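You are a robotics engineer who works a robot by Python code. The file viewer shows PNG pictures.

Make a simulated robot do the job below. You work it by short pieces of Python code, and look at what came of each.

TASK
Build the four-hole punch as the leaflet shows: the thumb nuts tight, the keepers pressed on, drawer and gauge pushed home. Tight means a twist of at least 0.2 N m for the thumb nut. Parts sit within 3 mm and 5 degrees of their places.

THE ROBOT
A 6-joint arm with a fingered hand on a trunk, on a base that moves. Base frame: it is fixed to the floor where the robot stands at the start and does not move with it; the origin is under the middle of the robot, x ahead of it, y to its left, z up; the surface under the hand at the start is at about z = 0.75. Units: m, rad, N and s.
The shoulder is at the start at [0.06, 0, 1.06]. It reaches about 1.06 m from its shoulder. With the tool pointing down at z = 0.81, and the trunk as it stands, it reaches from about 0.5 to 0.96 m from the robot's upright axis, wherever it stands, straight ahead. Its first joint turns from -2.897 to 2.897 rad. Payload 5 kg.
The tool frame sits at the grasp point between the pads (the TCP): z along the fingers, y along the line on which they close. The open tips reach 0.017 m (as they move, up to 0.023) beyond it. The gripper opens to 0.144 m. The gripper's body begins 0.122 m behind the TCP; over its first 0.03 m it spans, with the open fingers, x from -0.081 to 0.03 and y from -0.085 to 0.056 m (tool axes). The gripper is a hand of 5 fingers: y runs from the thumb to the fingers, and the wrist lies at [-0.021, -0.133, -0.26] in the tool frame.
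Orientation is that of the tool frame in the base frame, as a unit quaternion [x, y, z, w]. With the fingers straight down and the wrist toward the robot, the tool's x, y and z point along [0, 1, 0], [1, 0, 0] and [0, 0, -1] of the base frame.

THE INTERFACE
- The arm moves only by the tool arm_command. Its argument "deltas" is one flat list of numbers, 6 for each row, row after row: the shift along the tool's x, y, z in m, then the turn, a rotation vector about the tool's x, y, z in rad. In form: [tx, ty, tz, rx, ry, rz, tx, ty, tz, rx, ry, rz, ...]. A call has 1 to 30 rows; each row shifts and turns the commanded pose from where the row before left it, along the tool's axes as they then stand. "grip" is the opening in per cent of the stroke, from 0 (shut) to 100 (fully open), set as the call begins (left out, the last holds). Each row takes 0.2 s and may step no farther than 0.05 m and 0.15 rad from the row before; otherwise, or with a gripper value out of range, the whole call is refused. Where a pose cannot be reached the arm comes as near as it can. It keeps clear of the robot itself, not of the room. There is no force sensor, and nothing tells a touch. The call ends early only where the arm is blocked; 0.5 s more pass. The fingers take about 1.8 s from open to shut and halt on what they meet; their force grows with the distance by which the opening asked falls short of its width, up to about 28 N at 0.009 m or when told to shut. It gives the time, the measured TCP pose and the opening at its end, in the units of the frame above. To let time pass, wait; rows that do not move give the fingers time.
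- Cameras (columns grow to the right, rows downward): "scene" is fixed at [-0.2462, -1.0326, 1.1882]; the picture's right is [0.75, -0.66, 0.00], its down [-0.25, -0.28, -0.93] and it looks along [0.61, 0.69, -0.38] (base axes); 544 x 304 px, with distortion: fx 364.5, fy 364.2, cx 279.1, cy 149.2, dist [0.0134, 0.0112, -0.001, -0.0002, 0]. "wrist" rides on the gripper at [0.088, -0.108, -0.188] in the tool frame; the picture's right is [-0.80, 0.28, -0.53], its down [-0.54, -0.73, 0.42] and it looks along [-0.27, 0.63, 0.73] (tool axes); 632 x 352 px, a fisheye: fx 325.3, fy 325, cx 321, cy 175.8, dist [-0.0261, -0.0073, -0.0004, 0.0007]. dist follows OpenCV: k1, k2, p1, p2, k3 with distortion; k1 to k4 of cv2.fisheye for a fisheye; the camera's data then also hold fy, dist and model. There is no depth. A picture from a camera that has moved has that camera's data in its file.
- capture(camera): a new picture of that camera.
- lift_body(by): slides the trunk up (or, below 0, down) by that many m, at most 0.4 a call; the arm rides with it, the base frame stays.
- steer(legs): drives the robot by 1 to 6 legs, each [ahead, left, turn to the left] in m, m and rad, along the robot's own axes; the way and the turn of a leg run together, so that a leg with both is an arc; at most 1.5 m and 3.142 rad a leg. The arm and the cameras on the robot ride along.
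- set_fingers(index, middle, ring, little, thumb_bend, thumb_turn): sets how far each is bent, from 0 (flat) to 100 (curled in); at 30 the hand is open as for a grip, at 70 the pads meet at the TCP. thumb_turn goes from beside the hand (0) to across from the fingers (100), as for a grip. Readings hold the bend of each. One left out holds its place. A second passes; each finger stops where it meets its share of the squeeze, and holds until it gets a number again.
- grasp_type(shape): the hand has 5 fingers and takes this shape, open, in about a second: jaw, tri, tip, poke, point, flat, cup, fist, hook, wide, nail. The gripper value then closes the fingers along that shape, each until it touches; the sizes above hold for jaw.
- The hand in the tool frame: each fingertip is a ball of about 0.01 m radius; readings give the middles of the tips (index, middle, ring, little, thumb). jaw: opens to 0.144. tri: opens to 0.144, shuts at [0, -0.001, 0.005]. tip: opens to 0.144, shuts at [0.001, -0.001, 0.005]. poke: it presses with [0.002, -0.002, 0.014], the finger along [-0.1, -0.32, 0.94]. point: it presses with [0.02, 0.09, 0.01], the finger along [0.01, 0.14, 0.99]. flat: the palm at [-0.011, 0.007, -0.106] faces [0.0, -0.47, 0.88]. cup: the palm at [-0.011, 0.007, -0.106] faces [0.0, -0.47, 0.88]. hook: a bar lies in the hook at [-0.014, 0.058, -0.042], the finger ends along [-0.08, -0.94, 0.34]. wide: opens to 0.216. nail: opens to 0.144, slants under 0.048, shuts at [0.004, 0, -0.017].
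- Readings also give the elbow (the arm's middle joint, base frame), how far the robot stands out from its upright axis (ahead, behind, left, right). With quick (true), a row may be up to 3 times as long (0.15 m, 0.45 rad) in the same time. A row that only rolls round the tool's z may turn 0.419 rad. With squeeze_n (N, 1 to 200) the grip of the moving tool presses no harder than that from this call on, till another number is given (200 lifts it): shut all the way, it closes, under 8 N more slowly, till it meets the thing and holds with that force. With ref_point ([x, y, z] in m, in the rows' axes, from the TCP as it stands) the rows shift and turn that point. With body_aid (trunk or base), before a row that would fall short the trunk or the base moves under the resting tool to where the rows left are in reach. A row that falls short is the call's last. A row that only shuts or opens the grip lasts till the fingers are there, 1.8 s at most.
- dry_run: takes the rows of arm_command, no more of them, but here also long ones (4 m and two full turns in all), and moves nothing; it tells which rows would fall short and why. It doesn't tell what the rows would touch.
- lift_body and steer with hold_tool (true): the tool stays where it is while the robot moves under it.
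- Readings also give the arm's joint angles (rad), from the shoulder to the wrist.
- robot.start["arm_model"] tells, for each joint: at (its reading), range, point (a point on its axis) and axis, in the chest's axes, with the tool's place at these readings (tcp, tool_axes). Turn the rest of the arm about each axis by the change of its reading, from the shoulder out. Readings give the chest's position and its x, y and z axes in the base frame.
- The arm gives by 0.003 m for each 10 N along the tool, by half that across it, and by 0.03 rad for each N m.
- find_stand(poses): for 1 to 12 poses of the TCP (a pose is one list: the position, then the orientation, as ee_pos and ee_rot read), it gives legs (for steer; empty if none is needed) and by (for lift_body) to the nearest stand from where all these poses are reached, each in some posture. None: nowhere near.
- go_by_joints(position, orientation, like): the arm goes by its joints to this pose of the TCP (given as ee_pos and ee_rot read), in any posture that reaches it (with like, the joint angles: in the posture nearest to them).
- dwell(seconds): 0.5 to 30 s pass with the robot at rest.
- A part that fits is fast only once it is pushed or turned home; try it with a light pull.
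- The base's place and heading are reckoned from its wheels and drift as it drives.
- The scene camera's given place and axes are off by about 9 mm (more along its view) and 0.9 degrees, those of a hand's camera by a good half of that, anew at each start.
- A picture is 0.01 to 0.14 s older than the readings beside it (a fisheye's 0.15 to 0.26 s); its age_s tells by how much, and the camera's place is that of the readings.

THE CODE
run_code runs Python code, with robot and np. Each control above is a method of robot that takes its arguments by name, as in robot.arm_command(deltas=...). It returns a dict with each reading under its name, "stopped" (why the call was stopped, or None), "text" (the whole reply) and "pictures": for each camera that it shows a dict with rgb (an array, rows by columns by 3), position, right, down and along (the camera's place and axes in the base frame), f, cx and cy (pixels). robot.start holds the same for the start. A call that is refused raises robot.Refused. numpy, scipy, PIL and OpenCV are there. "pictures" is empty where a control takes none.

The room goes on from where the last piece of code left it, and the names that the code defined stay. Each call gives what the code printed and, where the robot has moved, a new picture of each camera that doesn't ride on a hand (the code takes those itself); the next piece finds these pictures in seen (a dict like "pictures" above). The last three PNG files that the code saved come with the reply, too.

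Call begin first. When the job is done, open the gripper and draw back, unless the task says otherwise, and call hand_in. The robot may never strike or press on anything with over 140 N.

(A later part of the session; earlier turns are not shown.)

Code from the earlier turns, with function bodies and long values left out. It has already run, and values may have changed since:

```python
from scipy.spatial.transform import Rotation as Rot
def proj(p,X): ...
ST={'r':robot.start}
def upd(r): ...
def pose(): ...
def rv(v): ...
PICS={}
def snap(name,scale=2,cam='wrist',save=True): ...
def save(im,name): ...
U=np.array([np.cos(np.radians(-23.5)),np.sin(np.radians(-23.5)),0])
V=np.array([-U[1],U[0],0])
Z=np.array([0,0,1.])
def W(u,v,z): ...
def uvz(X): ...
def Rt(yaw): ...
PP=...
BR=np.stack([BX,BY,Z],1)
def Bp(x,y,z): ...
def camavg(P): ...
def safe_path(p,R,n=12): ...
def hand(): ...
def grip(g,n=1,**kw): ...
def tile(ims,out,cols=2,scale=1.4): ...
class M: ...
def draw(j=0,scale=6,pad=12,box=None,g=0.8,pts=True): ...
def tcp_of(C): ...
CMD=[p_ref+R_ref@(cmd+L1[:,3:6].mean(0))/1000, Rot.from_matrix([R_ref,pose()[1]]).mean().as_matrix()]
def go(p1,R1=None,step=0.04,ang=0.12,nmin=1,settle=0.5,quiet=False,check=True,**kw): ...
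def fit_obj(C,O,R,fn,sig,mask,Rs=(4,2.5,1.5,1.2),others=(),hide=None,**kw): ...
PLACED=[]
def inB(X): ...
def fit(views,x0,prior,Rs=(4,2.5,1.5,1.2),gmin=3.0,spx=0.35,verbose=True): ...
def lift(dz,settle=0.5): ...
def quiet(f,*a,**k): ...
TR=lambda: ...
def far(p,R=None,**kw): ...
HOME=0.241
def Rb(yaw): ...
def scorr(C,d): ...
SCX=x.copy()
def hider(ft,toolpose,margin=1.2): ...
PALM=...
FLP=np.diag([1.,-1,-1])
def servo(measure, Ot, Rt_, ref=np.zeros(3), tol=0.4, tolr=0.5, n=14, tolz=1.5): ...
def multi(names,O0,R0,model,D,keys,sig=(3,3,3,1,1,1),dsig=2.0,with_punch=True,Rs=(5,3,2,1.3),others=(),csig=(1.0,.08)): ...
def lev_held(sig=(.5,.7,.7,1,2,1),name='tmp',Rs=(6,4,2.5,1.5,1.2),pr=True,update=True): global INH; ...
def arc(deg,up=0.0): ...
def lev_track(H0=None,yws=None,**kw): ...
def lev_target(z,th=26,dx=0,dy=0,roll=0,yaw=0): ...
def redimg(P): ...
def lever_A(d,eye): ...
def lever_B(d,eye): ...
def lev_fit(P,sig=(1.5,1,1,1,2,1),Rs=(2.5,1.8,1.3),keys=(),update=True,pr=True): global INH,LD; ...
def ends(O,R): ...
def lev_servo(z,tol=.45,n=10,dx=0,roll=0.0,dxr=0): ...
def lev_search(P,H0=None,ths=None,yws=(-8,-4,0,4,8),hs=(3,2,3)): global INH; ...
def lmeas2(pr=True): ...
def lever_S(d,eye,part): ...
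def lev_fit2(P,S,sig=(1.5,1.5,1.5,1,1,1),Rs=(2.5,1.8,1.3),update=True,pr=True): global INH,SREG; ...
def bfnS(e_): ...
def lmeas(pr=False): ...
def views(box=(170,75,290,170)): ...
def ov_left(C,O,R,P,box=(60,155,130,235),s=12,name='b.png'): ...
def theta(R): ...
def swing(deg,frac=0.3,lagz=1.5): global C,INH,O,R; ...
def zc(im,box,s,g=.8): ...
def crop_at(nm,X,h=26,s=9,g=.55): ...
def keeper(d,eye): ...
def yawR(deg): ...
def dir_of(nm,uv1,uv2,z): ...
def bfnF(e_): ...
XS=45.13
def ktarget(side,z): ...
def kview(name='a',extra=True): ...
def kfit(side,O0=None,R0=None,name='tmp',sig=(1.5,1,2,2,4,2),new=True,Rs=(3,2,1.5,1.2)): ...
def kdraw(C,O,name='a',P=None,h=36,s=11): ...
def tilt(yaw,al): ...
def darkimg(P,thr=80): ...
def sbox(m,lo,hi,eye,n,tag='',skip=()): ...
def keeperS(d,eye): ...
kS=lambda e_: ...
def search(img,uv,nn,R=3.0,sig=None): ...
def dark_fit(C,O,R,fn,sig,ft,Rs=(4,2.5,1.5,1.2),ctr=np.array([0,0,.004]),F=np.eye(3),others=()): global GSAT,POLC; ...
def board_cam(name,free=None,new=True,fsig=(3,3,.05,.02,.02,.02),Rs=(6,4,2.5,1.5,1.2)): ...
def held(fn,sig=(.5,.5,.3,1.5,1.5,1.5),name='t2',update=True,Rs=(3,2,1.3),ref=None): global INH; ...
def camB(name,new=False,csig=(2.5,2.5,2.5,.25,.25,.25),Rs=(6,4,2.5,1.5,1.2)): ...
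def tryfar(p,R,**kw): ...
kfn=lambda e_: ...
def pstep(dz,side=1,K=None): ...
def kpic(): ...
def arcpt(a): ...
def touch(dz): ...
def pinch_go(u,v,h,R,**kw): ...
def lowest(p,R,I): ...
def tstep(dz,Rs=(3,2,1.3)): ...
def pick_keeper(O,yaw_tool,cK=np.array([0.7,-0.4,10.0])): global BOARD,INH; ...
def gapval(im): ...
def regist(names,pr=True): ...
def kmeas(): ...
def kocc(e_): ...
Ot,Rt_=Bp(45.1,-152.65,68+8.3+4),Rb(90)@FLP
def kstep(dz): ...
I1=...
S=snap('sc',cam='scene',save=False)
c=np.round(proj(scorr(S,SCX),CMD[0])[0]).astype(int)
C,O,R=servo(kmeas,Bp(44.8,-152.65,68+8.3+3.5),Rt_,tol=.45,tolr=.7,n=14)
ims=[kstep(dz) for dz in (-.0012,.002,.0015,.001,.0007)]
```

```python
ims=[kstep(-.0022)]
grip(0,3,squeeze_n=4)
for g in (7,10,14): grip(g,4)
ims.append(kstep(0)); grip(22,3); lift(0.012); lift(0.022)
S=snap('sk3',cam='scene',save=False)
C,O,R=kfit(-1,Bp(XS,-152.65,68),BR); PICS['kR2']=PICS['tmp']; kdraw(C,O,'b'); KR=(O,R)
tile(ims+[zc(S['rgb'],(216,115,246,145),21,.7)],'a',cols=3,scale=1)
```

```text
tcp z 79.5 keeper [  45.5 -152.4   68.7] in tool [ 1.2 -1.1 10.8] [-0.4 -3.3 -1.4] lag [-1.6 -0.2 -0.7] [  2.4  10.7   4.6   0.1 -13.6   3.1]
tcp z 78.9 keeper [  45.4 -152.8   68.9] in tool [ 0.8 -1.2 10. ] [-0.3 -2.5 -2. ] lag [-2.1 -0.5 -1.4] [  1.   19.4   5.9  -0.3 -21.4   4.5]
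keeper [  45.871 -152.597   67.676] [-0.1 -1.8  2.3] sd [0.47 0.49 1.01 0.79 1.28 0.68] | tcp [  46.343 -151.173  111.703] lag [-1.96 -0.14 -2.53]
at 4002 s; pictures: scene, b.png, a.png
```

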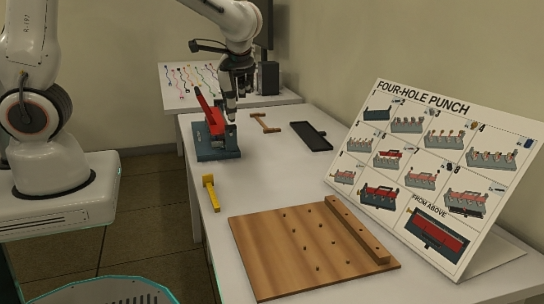

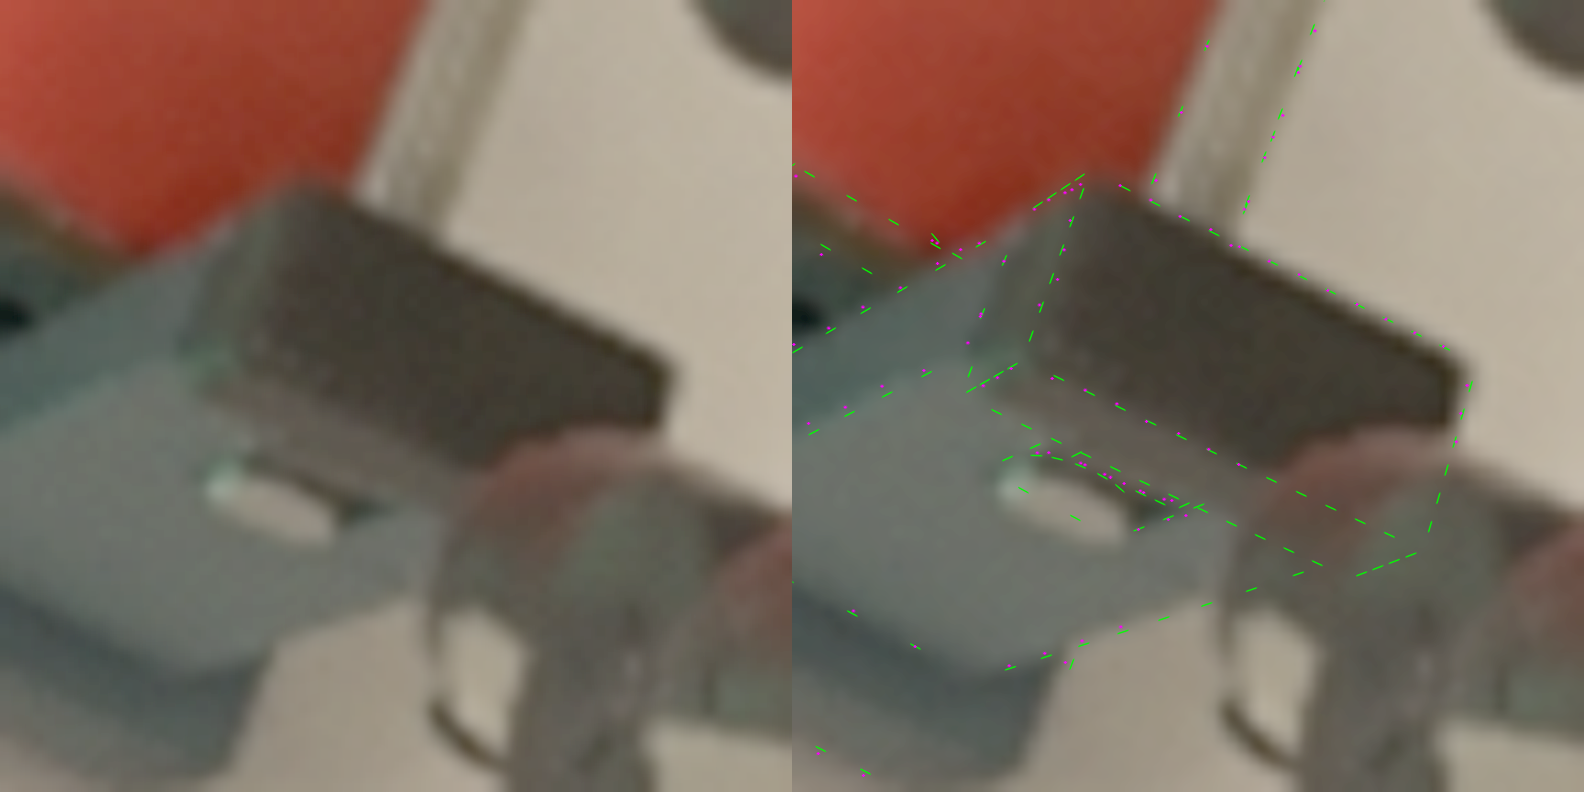

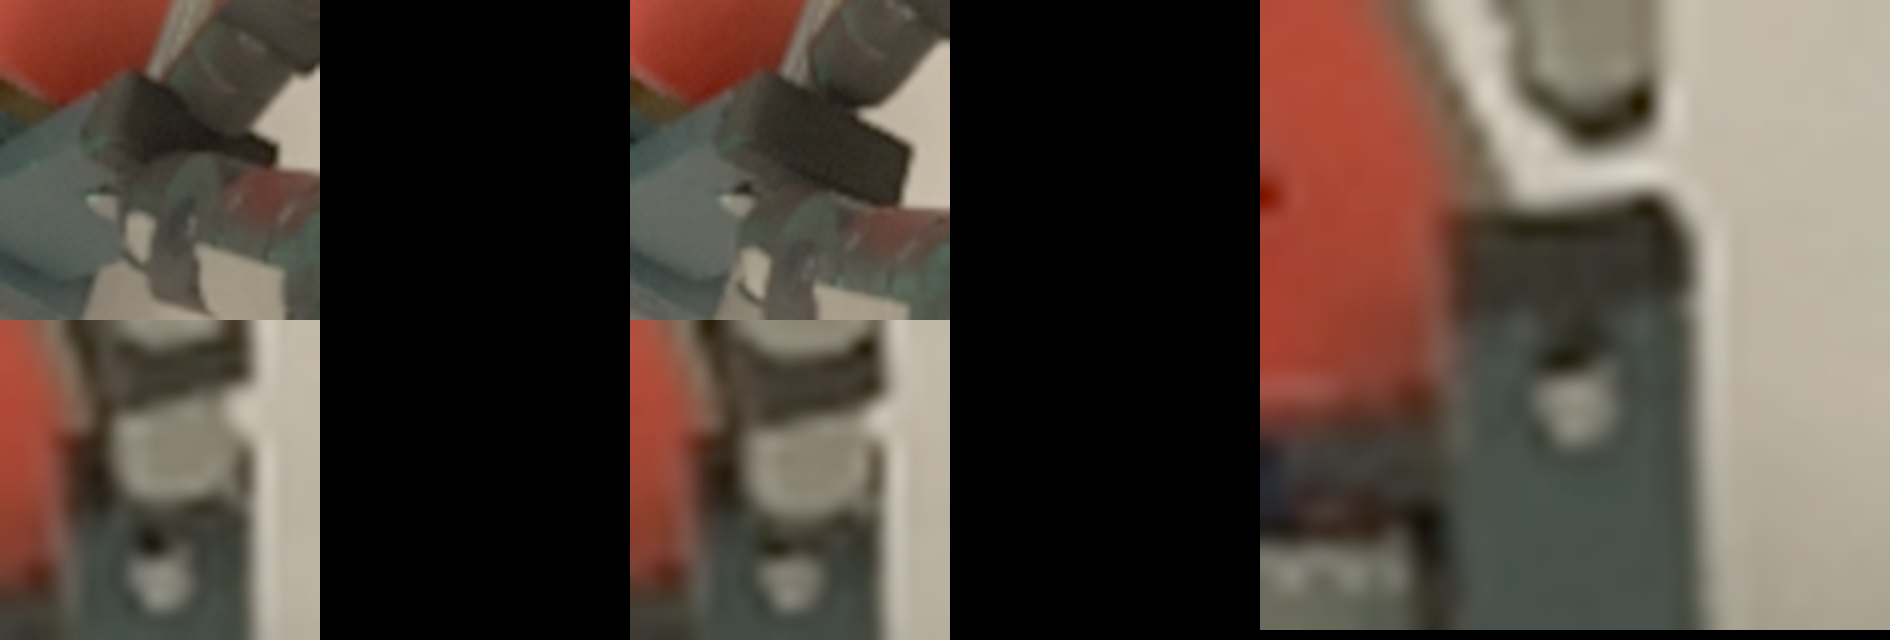

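```python
PLACED.append((Bp(45.6,-152.6,67.8),BR@rv([0,0,np.radians(2)]),kS))
go(CMD[0]+Z*0.04+BR[:,0]*0.02,quiet=True); far(Bp(130,-150,160),Rb(70),quiet=True); lift(TR()[1]-HOME); print(uvz(CMD[0]))
for i,(u,v,z,yw) in enumerate([(0.62,-0.08,0.86,40),(0.68,0.0,0.85,70),(0.66,-0.02,0.85,0),(0.62,0.0,0.85,-45),(0.68,-0.06,0.85,-60)]):
    if tryfar(W(u,v,z),Rt(yw)): snap('dv%d'%i,save=False)
DD=dict(L=138.5,D=70,H=12,w=2.5,f=2,tl=24,tw=10.5,t0=0.,t1=12.)
def drawer(d,eye,inner=True):
    m=M(); L,D,H,w_,f=d['L'],d['D'],d['H'],d['w'],d['f']
    for lo,hi in (([0,-L,0],[D,L,f]),([0,-L,0],[w_,L,H]),([D-w_,-L,0],[D,L,H]),([0,-L,0],[D,-L+w_,H]),([0,L-w_,0],[D,L,H])): m.box(lo,hi,edges=False)
    # outline
    m.seg((0,-L,0 if eye[0]<0 else H),(0,L,0 if eye[0]<0 else H),40,'o',.02); m.seg((D,-L,0 if eye[0]>D else H),(D,L,0 if eye[0]>D else H),40,'o',.02)
    for s_ in(1,-1): z=0 if s_*eye[1]>L else H; m.seg((0,s_*L,z),(D,s_*L,z),14,'o',.05)
    for xx in (0,D):
        for s_ in (1,-1):
            fa=(eye[0]<0) if xx==0 else (eye[0]>D); fb=s_*eye[1]>L; m.seg((xx,s_*L,0),(xx,s_*L,H),3,'o' if fa!=fb else 'off',.15)
    # inner foot lines of the walls seen from inside
    tg=lambda ok:'i' if (inner and ok) else 'off'
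    m.seg((w_,-L+w_,f),(w_,L-w_,f),20,tg(eye[0]>w_+.25*eye[2]),.04); m.seg((D-w_,-L+w_,f),(D-w_,L-w_,f),20,tg(eye[0]<D-.25*eye[2]),.04)
    for s_ in(1,-1): m.seg((w_,s_*(L-w_),f),(D-w_,s_*(L-w_),f),8,tg(s_*eye[1]<L-.25*eye[2]),.08)
    sbox(m,[-d['tl'],-d['tw'],d['t0']],[0,d['tw'],d['t1']],eye,(6,6,3),'tab',skip=((1,1,0),(1,1,1),(2,1,0),(2,1,1)))
    return m.done()
OD=W(0.7126,0.055,0.7537); RD=yawR(175.2)
nms=[n for n in ('dv0','dv1','dv2','dv3','dv4','kv1','kv3') if n in PICS]
OD,RD,DD=multi(nms,OD,RD,drawer,DD,['L','D','H','f','tl','tw','t0','t1'],sig=(3,3,.3,.05,.05,2),with_punch=False,csig=(1,.08),dsig=1.5,Rs=(5,3,2,1.3))
tile([draw(j,3,pad=10) for j in range(4)],'a',cols=2,scale=1)
```

```text
[ 0.464 -0.041  0.906]
fit n [148, 118, 144, 152, 73, 169, 151] med|r| [0.14, 0.13, 0.06, 0.18, 0.11, 0.15, 0.07]
{'L': (140.06, 0.25), 'D': (71.48, 0.17), 'H': (10.74, 0.27), 'f': (1.09, 0.29), 'tl': (23.86, 0.13), 'tw': (10.72, 0.06), 't0': (0.93, 0.46), 't1': (10.54, 0.34)}
at [713.722  55.542 753.783] rot [  0.053  -0.072 175.094] sd [0.446 0.384 0.289 0.038 0.048 0.036]
at 4018 s; pictures: scene, a.png
```

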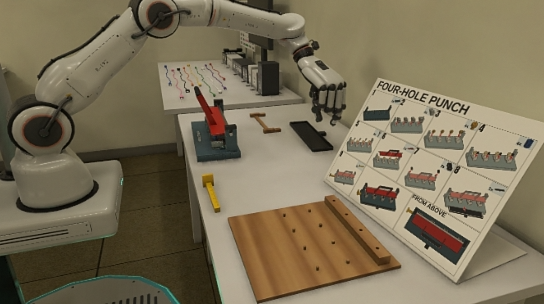

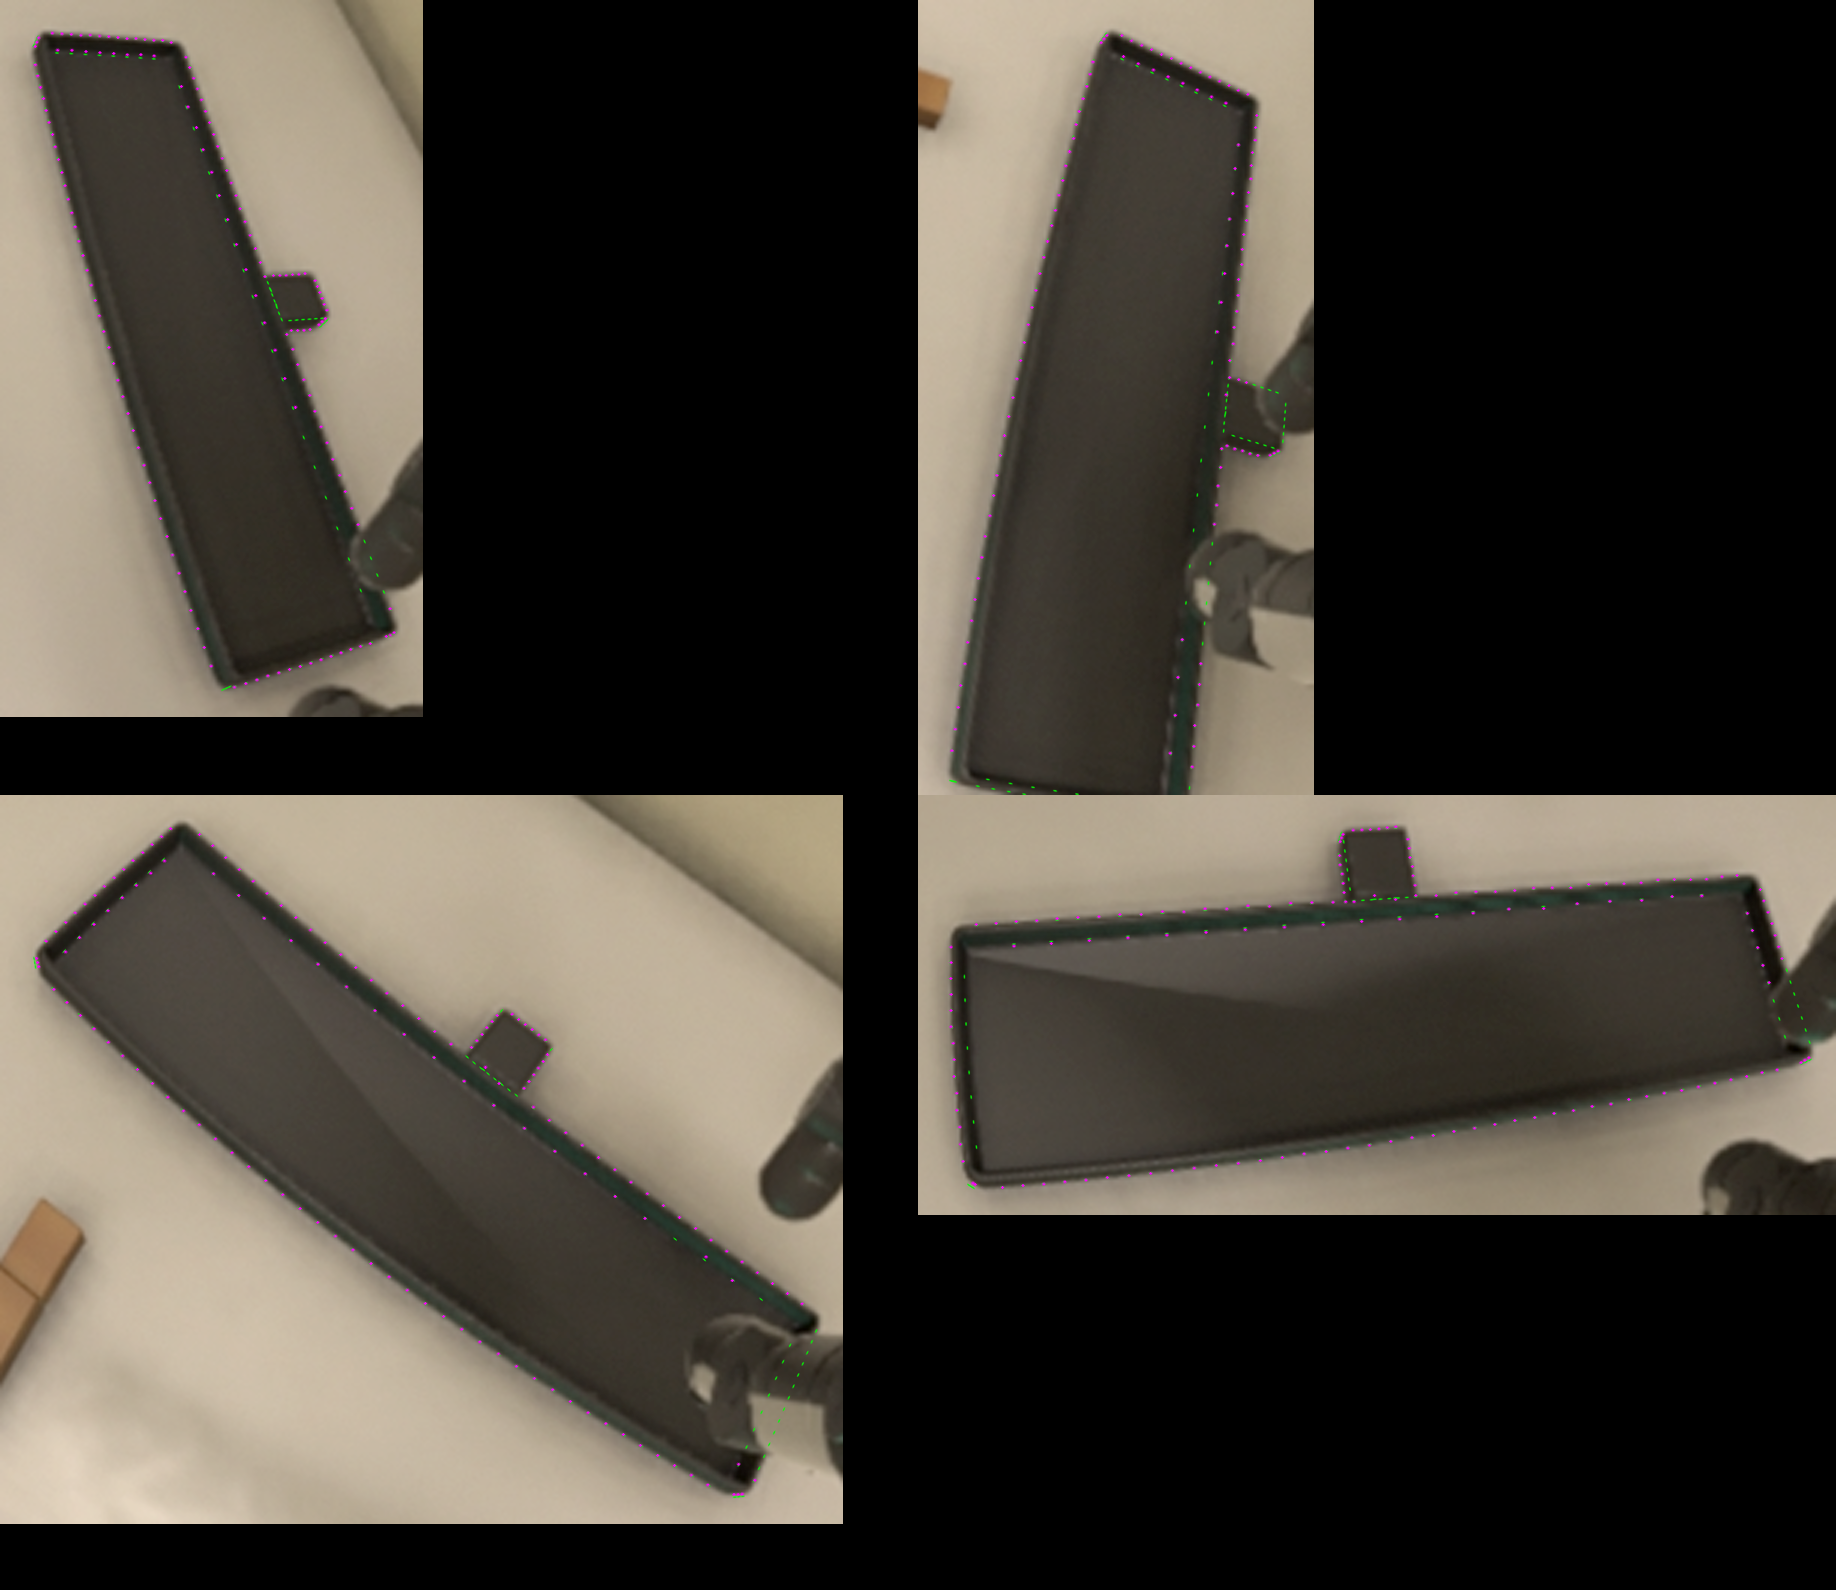

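```python
dfn=lambda e_:drawer(DD,e_)
def yaw_of(R): return np.degrees(np.arctan2(R[:,0]@V,R[:,0]@U))
def dcam(name='t1',sig=(3,3,.3,.05,.05,1),Rs=(6,4,2.5,1.5,1.2),new=True,O=None,R=None):
    P=snap(name,save=False) if new else PICS[name]; C=camavg(P); O=OD if O is None else O; R=RD if R is None else R
    O2,R2,x,sd=quiet(fit_obj,C,O,R,dfn,sig,PALM,hide=hider(P['rd']['fingertips'],tcp_of),Rs=Rs); dcam.x=x; return C,O2,R2
def dcen(Rrel,c,hover,tol=.5,n=10):
    # Rrel: tool axes in the drawer frame; c: point of the drawer (mm) wanted at the pinch point
    k=0
    for it in range(n):
        C,O2,R2=dcam(); R2=yawR(yaw_of(R2)); Rg=R2@Rrel; pg=O2+R2@np.array(c)/1000+Z*hover-Rg@PP; p,R=tcp_of(C); d=pg-p; w_=Rot.from_matrix(Rg@R.T).as_rotvec(); print('d',(d*1000).round(2),np.degrees(w_).round(2))
        if (np.hypot(*d[:2])<tol/1000 and abs(d[2])<0.002 and np.linalg.norm(w_)<0.01) or it==n-1: break
        if np.linalg.norm(w_)<0.006: w_=w_*0
        if np.linalg.norm(d)>0.002: g=1; k=0
        else: k+=1; g=max(.35,.8/k**.7)
        dd=d*g
        if np.linalg.norm(dd)<0.0012: go(CMD[0]+Z*0.002,quiet=True,settle=0); dd=dd-Z*0.002
        quiet(go,CMD[0]+dd,rv(w_)@CMD[1],step=.015,quiet=True)
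    return d
PP=np.array([.4,-1.0,4.8])/1000
grip(20,2)
RrelB=FLP@rv([0,np.radians(-15),0]); Rg=yawR(yaw_of(RD))@RrelB; cB=[-12.8,0,10.2]
pg=OD+RD@np.array(cB)/1000-Rg@PP
far(W(0.66,0.0,0.86),Rt(20),quiet=True); print(safe_path(pg+Z*0.04,Rg,10),safe_path(pg,Rg,10))
far(pg+Z*0.04,Rg,quiet=True)
d=dcen(RrelB,cB,0.025,.8); tile([draw(0,3,box=(0,0,632,352))],'a',scale=1,cols=1)
```

```text
(np.float64(0.0), np.float64(0.7), np.float64(0.19), array([-0.103,  1.038,  0.   ,  0.677,  0.28 ,  1.339, -2.047])) (np.float64(0.0), np.float64(0.69), np.float64(0.19), array([-0.103,  1.059,  0.   ,  0.736,  0.332,  1.261, -2.076]))
d [  0.62   0.41 -13.67] [-0.27 -0.11  0.  ]
d [-0.28 -0.09 -1.35] [-0.18 -0.13  0.05]
at 4027 s; pictures: scene, a.png
```

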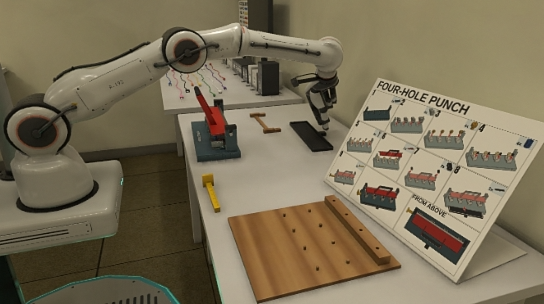

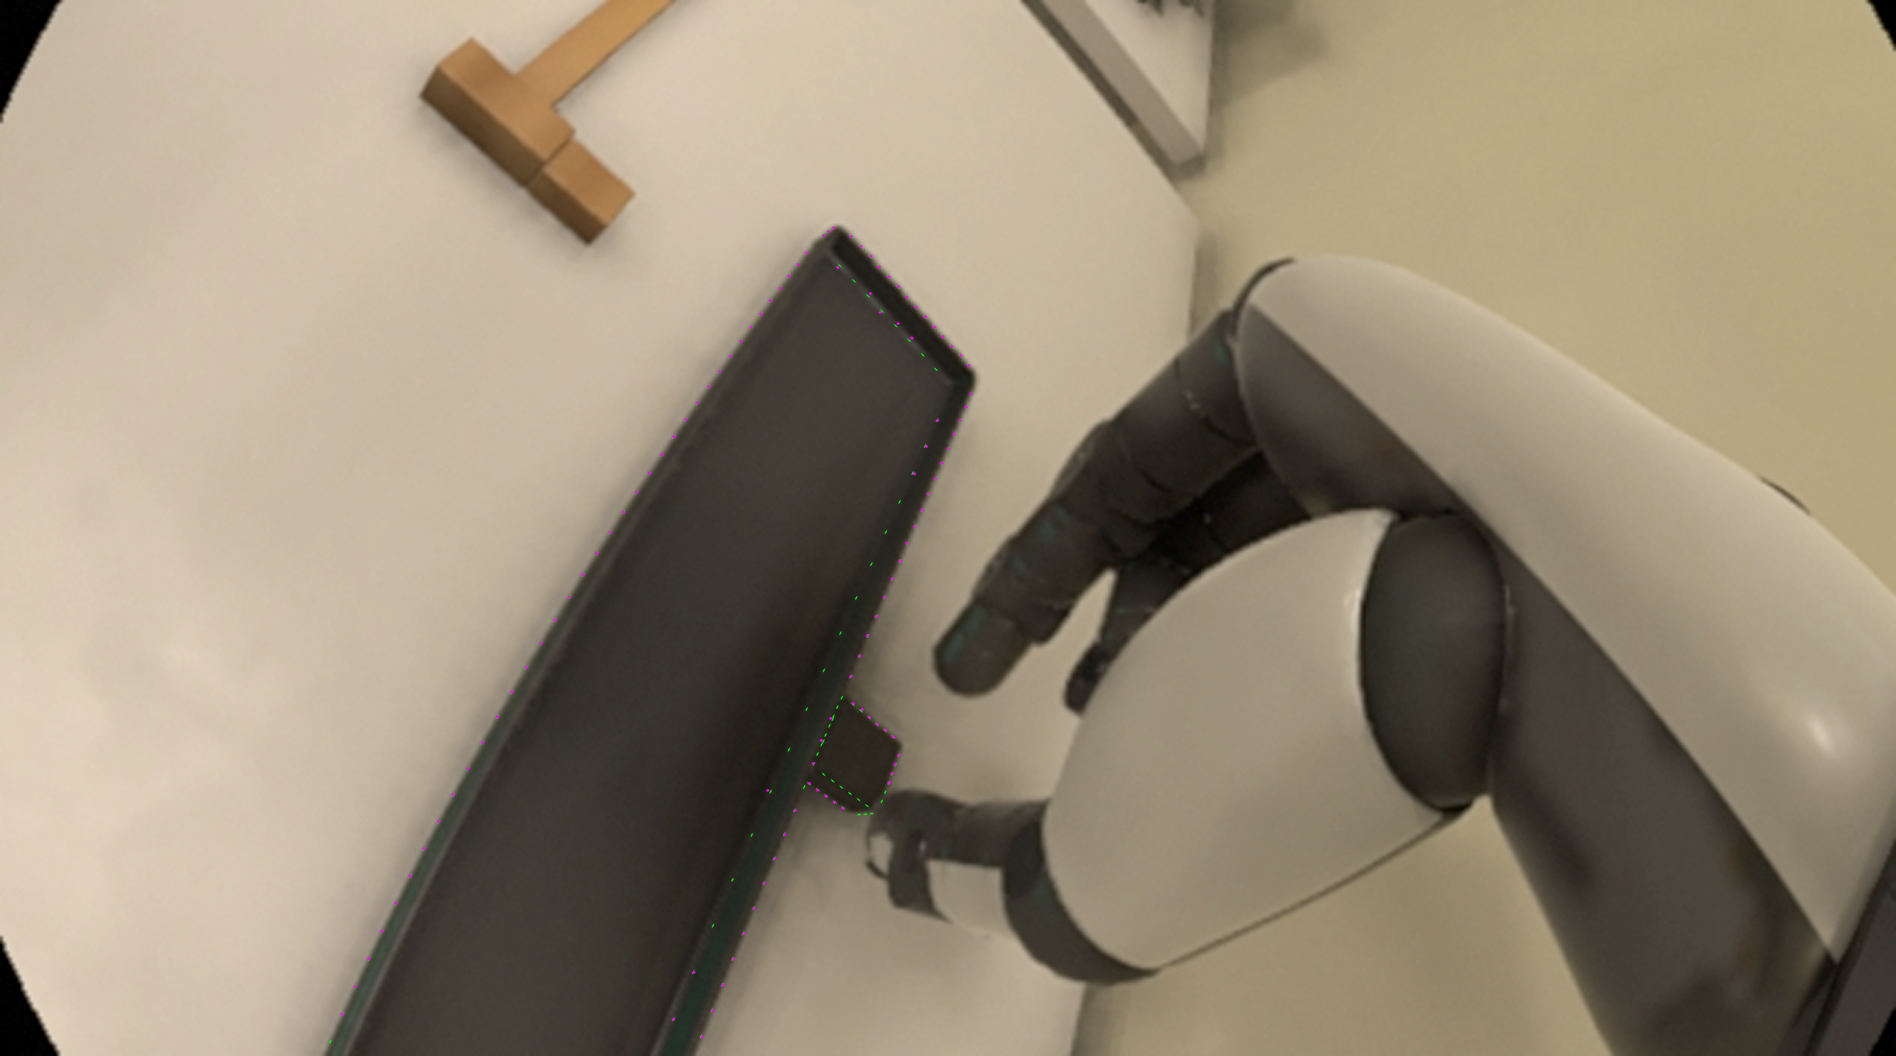

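```python
import inspect
P=snap('a1'); S=snap('a2',cam='scene')
print(pose()); print(ST['r'].keys()); print(np.array(ST['r']['fingertips']) if not isinstance(ST['r']['fingertips'],dict) else ST['r']['fingertips'])
print(TR(),HOME)
```

```text
(array([ 0.687, -0.238,  0.794]), array([[-0.85 ,  0.477,  0.225],
       [ 0.461,  0.879, -0.121],
       [-0.255,  0.001, -0.967]]))
dict_keys(['stopped', 'text', 't', 'ee_pos', 'ee_rot', 'gripper_width', 'shape', 'bend', 'fingertips', 'joint angles', 'elbow', 'trunk travel left (down, up)', 'robot x, y, heading', 'stands out', 'chest position', 'chest axes', 'pictures'])
[[ 0.     0.024  0.006]
 [-0.013 -0.005 -0.066]
 [-0.035 -0.01  -0.078]
 [-0.051 -0.012 -0.087]
 [-0.001 -0.026  0.005]]
[-0.349, 0.241] 0.241
at 4027 s; pictures: a1.png, a2.png
```

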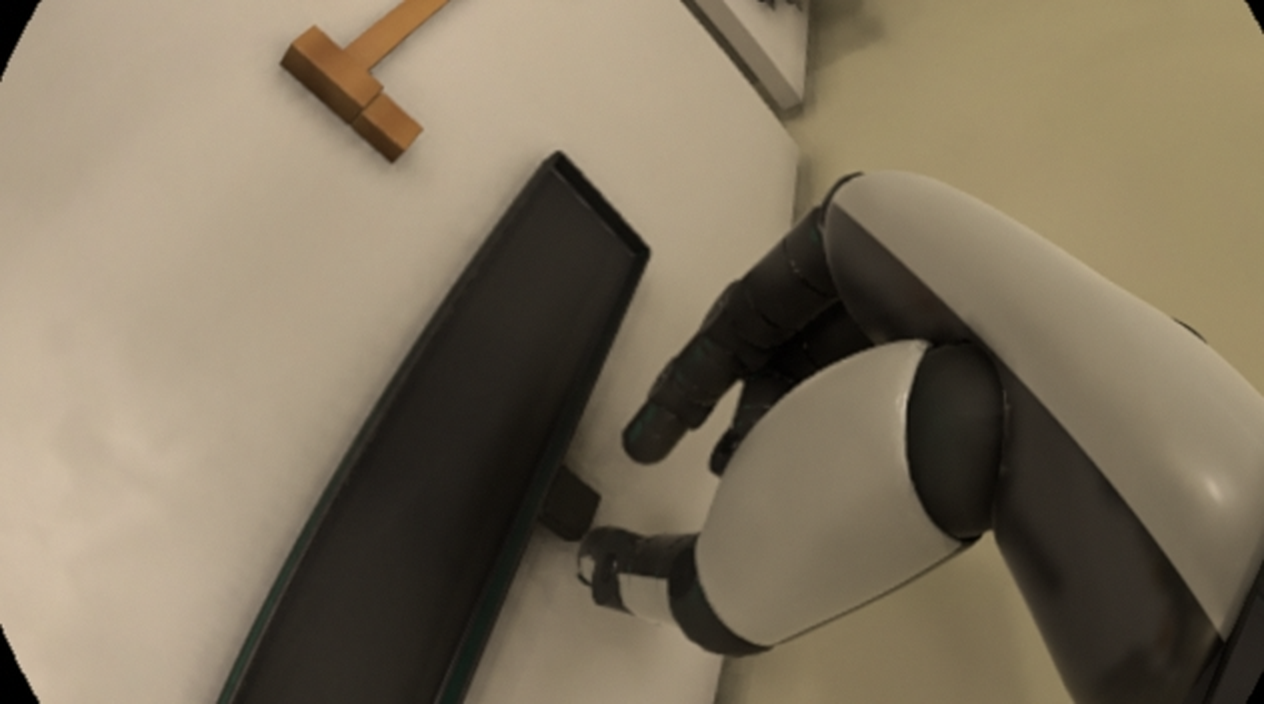

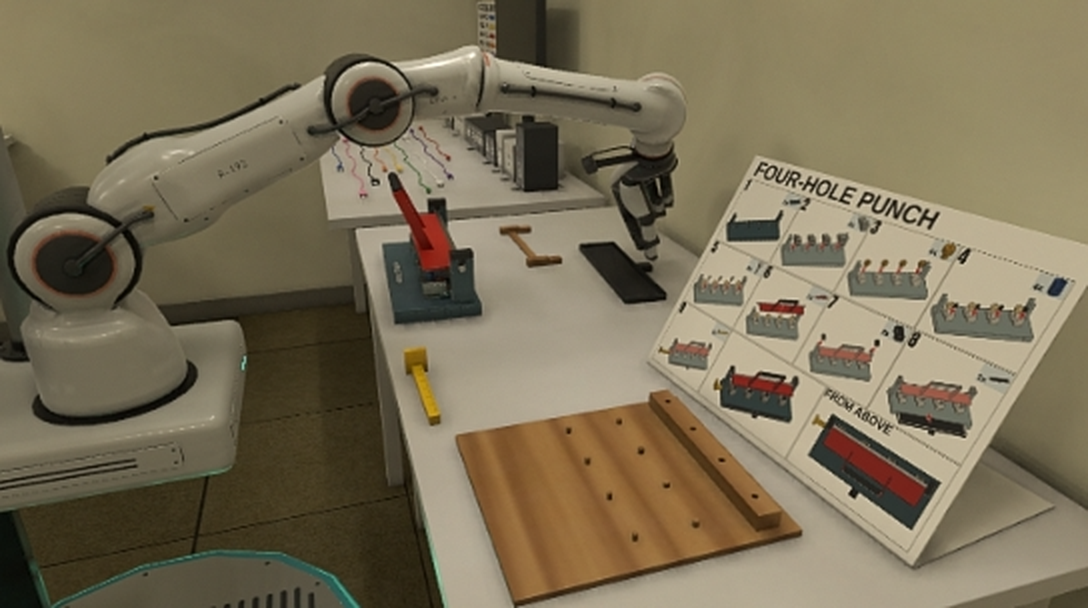

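```python
lift(-0.017); d=dcen(RrelB,cB,0.008,tol=.6,n=5)
C,O2,R2=dcam(); p,R=tcp_of(C); ft=np.array(ST['r']['fingertips']); 
def ftD(C,O2,R2):
    p,R=tcp_of(C); ft=np.array(ST['r']['fingertips']); return ((p+ft@R.T-O2)@R2*1000).round(1)
print(ftD(C,O2,R2)); save(draw(0,4),'a1.png')
```

```text
d [-0.56  0.55 -1.84] [-0.14  0.03  0.06]
d [ 0.48 -0.29  0.36] [-0.12 -0.11  0.07]
[[-12.7 -25.2  17.1]
 [ -6.6   3.9  89.2]
 [-25.3   9.4 107.4]
 [-38.   10.6 119.5]
 [-13.2  24.8  17.8]]
at 4030 s; pictures: scene, a1.png.png
```

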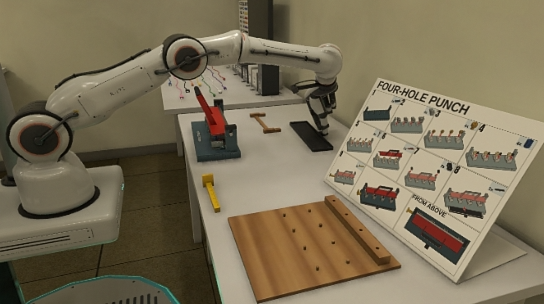

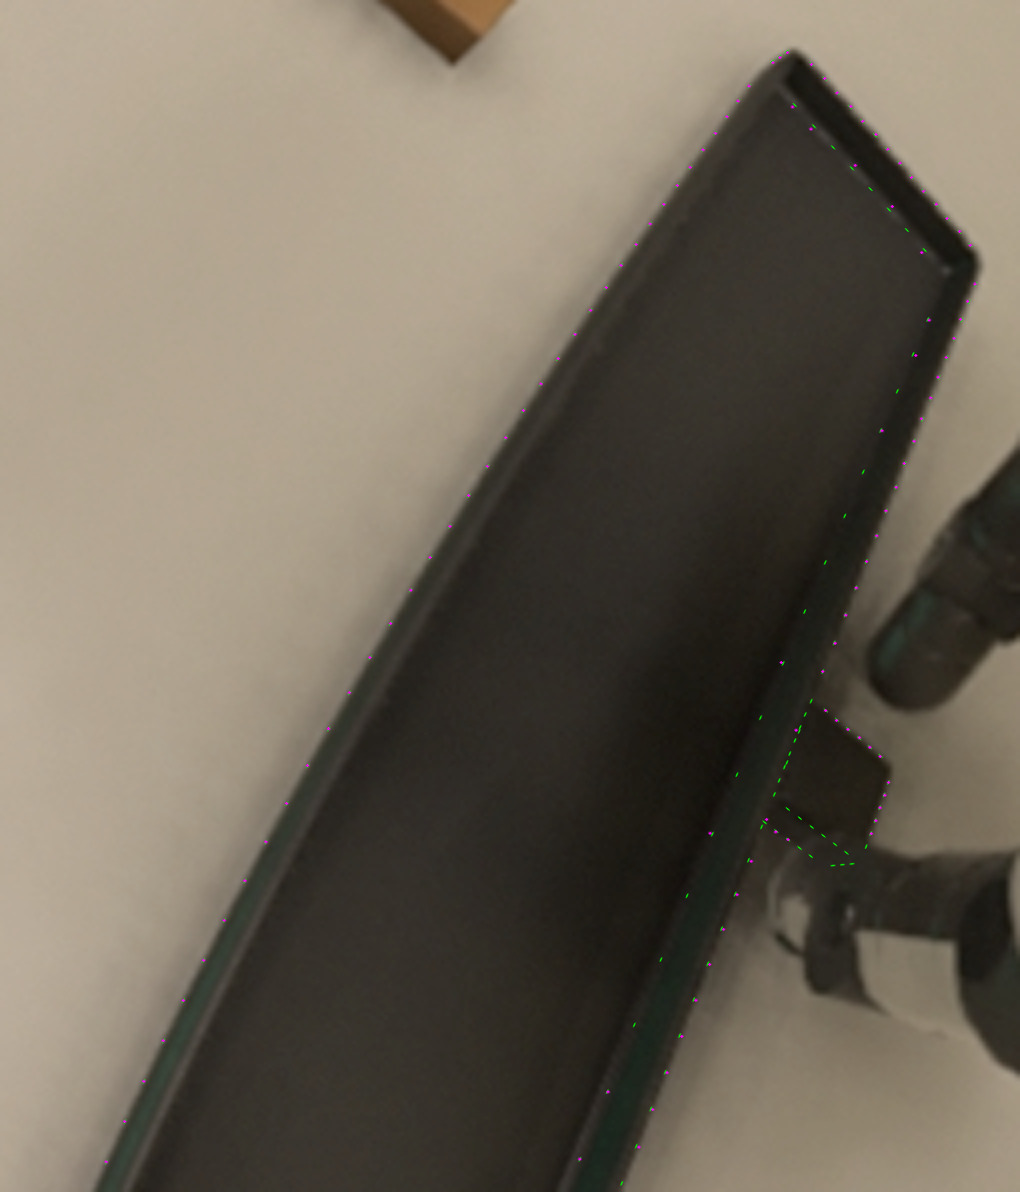

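```python
for k in range(4):
    lift(-0.002)
    C,O2,R2=dcam(); print(ftD(C,O2,R2)[[0,4]].ravel(), dcam.x.round(2))
```

```text
[-12.9 -25.2  15.3 -13.4  24.8  15.9] [ 0.05  0.51  0.54  0.01 -0.01  0.07]
[-12.7 -25.2  13.  -13.2  24.8  13.6] [-0.23 -0.24  0.54  0.   -0.01  0.07]
[-13.1 -25.6  11.3 -13.6  24.4  11.9] [ 0.57 -0.76  0.26  0.01 -0.    0.1 ]
[-12.8 -25.4   9.  -13.3  24.6   9.5] [ 0.19  0.34  0.28  0.   -0.01 -0.03]
at 4034 s; pictures: scene
```

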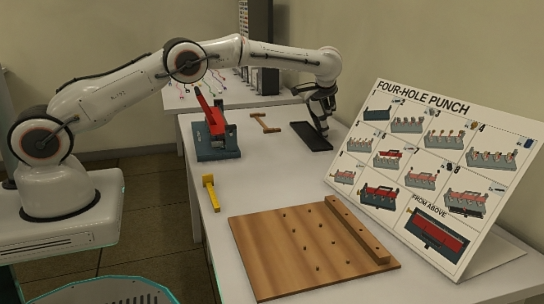

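```python
r=grip(0,n=1,squeeze_n=5); print(r['gripper_width']); r=grip(0,n=5,squeeze_n=5); print(r['gripper_width'])
C,O2,R2=dcam(); print(ftD(C,O2,R2)[[0,4]].ravel(), dcam.x.round(2))
r=grip(0,n=5,squeeze_n=18); print(r['gripper_width'])
C,O2,R2=dcam(); print(ftD(C,O2,R2)[[0,4]].ravel(), dcam.x.round(2)); save(draw(0,3),'a1')
```

```text
0.0169
0.0166
[-12.4 -17.6   8.  -12.1  20.1  11.4] [ 0.25 -1.88  0.17  0.02 -0.    0.31]
0.015
[-12.8 -17.5   8.2 -13.2  20.1  11. ] [ 0.48 -1.87  0.18  0.03 -0.    0.55]
at 4038 s; pictures: scene, a1.png
```

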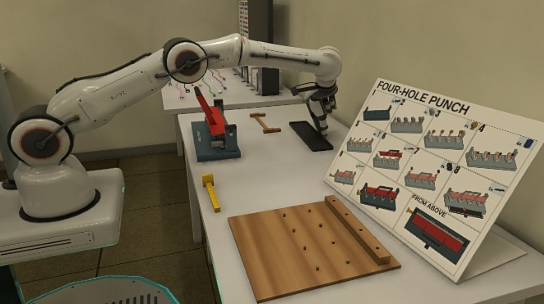

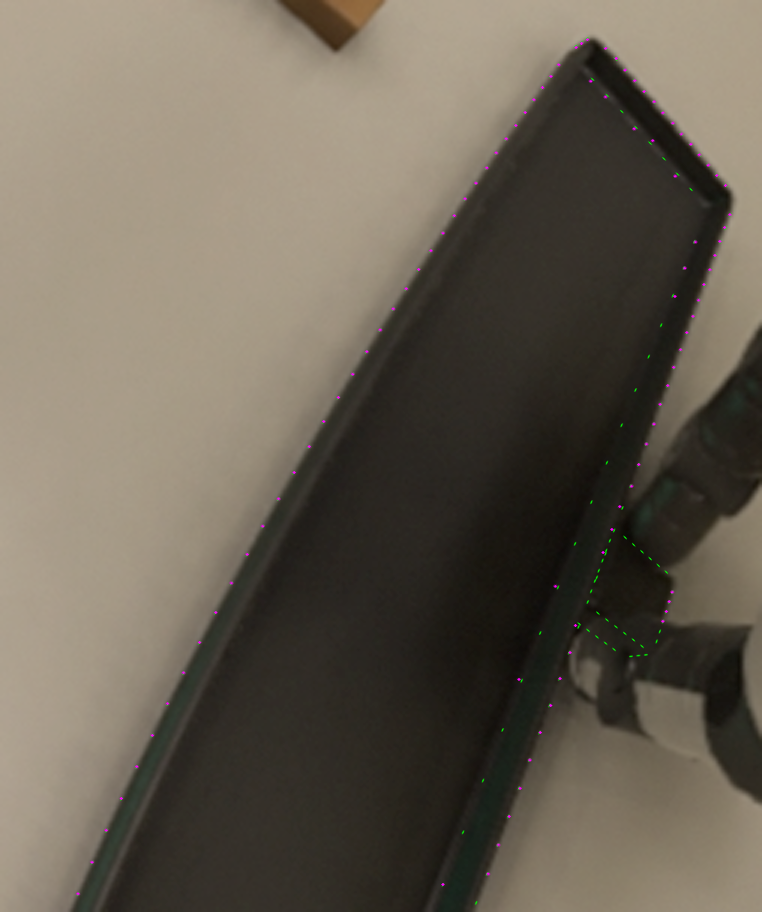

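```python
C,O2,R2=dcam(); p,R=tcp_of(C); INH=(R.T@(O2-p),R.T@R2); I0=INH
def dheld(sig=(1.5,1.5,1.5,3,3,2),name='t2',update=True,Rs=(6,4,2.5,1.5,1.2)):
    global INH
    P=snap(name,save=False); C=camavg(P); p,R=tcp_of(C)
    O2,R2,x,sd=quiet(fit_obj,C,p+R@INH[0],R@INH[1],dfn,sig,PALM,hide=hider(P['rd']['fingertips'],tcp_of),Rs=Rs)
    I1=(R.T@(O2-p),R.T@R2)
    print('at',(uvz(O2)*1000).round(1),'yaw %.1f'%yaw_of(R2),'pitch(back down+) %.1f roll(+y up) %.1f'%(np.degrees(-np.arcsin(R2[2,0])),np.degrees(np.arcsin(R2[2,1]))),'in tool',(I1[0]*1000).round(1),np.degrees(Rot.from_matrix(I0[1].T@I1[1]).as_rotvec()).round(1),'sd',sd.round(1),'n',len(fit.last[4][0]),'%.2f'%np.median(np.abs(fit.last[4][0])),'w',P['rd']['gripper_width'])
    if update: INH=I1
    return C,O2,R2
for k in range(3):
    lift(0.004); C,O2,R2=dheld(); print(ftD(C,O2,R2)[[0,4]].ravel())
save(draw(0,3),'a1')
```

```text
at [713.8  58.5 758. ] yaw 176.3 pitch(back down+) 2.4 roll(+y up) 0.3 in tool [14.8  1.5 11.6] [0.4 2.4 0.6] sd [0.1 0.6 0.2 0.1 0.3 0.1] n 101 0.08 w 0.0149
[-12.8 -16.8   8.2 -13.   20.8  10.7]
at [713.9  57.6 761.9] yaw 176.3 pitch(back down+) 3.8 roll(+y up) 0.8 in tool [14.5  1.9 12.1] [0.7 3.7 0.6] sd [0.1 0.5 0.2 0.1 0.3 0.1] n 99 0.06 w 0.015
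[-12.7 -16.4   8.3 -12.9  21.2  10.6]
at [714.7  59.1 765. ] yaw 176.2 pitch(back down+) 3.7 roll(+y up) 0.8 in tool [14.5  2.1 12.2] [0.8 3.7 0.4] sd [0.1 0.6 0.2 0.1 0.3 0. ] n 96 0.07 w 0.015
[-12.6 -16.2   8.5 -12.9  21.5  10.7]
at 4042 s; pictures: scene, a1.png
```

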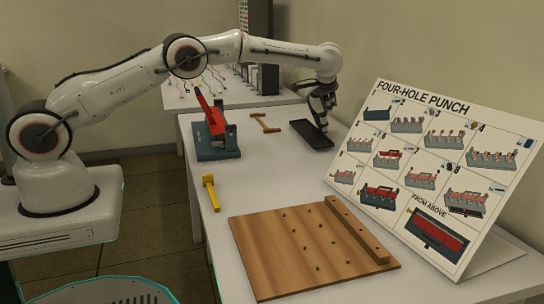

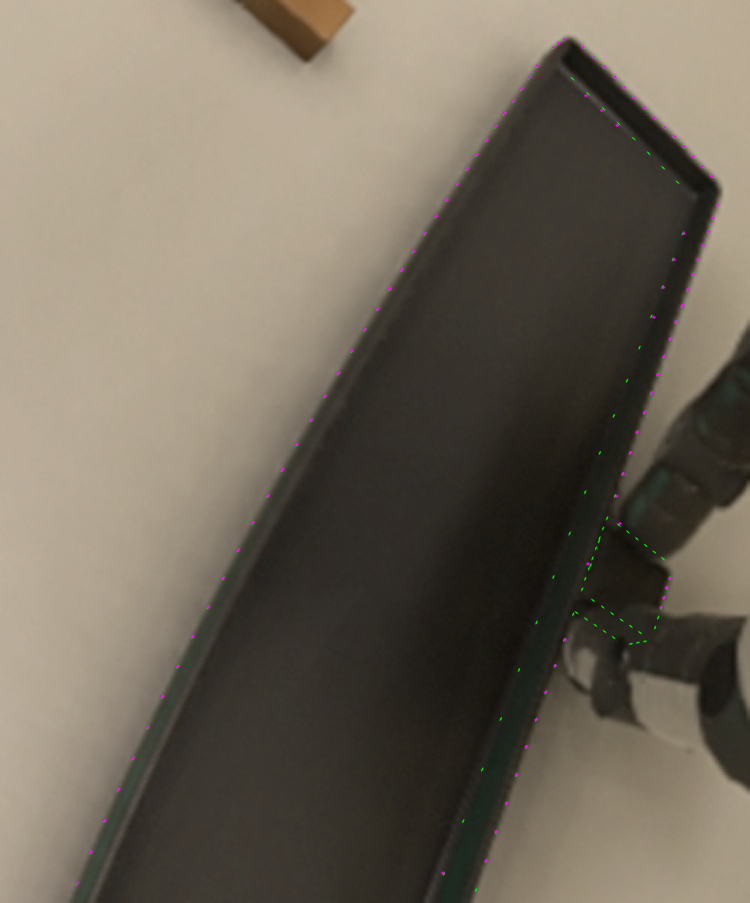

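```python
for k in range(3):
    upd(robot.dwell(seconds=4)); C,O2,R2=dheld()
print(np.array(ST['r']['joint angles']).round(2))
# plan the turn
def drawer_corners(O,R): return np.array([O+R@np.array([x,y,0])/1000 for x,y in ((0,-140),(0,140),(71.5,140),(71.5,-140))])
print((np.array([uvz(c) for c in drawer_corners(O2,R2)])*1000).round(0))
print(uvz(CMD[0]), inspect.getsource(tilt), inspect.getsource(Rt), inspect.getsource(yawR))
```

```text
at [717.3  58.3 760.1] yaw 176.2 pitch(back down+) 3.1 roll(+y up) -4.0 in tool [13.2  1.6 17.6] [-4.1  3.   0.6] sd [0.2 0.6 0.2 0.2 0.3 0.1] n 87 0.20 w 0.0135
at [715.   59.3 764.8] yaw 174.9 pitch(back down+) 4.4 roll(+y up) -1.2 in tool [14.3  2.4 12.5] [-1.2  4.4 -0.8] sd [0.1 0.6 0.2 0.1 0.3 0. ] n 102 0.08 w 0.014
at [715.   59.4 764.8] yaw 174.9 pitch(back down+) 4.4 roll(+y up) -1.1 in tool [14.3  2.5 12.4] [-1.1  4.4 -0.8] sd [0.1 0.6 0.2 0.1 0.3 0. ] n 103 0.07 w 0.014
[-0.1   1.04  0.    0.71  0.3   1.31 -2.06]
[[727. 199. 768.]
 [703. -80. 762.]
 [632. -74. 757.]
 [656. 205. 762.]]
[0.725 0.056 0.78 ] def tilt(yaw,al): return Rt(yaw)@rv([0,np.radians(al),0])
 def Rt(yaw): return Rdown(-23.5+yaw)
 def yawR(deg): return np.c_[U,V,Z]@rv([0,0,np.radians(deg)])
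at 4054 s; pictures: scene
```

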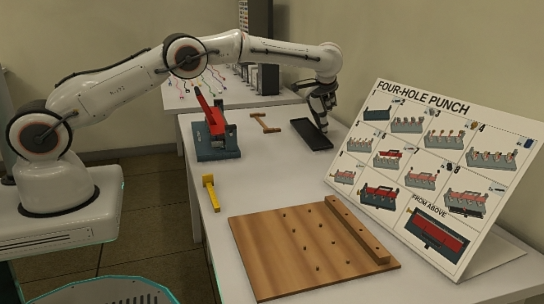

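```python
for k in range(5):
    upd(robot.dwell(seconds=3)); C,O2,R2=dheld(); print(ftD(C,O2,R2)[[0,4]].ravel(), ST['r']['bend'])
save(draw(0,3),'a1')
```

```text
at [715.5  59.5 765.7] yaw 174.9 pitch(back down+) 4.4 roll(+y up) -1.1 in tool [14.3  2.5 12.4] [-1.1  4.4 -0.8] sd [0.1 0.6 0.2 0.1 0.3 0. ] n 101 0.09 w 0.014
[-12.  -16.4   8.  -12.8  20.7  10. ] [64.0, 100.0, 100.0, 100.0, 67.0, 100.0]
at [715.4  61.1 765.5] yaw 177.1 pitch(back down+) 6.4 roll(+y up) -2.0 in tool [14.4  3.5 12.5] [-2.   6.3  1.6] sd [0.2 1.3 0.4 0.5 0.3 0.2] n 58 0.35 w 0.0157
[-11.5 -12.9   9.1 -13.3  22.5  10.2] [66.0, 100.0, 100.0, 100.0, 67.0, 100.0]
at [715.1  59.9 765.2] yaw 177.8 pitch(back down+) 2.9 roll(+y up) -2.3 in tool [14.6  2.3 12.8] [-2.3  2.9  2.2] sd [0.1 0.6 0.2 0.1 0.3 0.1] n 106 0.11 w 0.0142
[-12.9 -15.8   8.8 -11.   19.9  13.3] [65.0, 100.0, 100.0, 100.0, 67.0, 100.0]
at [714.6  60.3 765.2] yaw 175.8 pitch(back down+) 2.4 roll(+y up) -2.6 in tool [15.2  2.7 12.7] [-2.6  2.4  0.1] sd [0.1 0.6 0.2 0.1 0.3 0.1] n 102 0.08 w 0.0141
[-12.8 -16.    8.8 -12.   20.6  12.6] [65.0, 100.0, 100.0, 100.0, 67.0, 100.0]
at [714.6  60.3 765.2] yaw 175.7 pitch(back down+) 2.3 roll(+y up) -2.6 in tool [15.2  2.7 12.7] [-2.6  2.4  0.1] sd [0.1 0.6 0.2 0.1 0.3 0.1] n 106 0.08 w 0.0141
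[-12.8 -15.9   8.8 -12.   20.6  12.6] [65.0, 100.0, 100.0, 100.0, 67.0, 100.0]
at 4069 s; pictures: scene, a1.png
```

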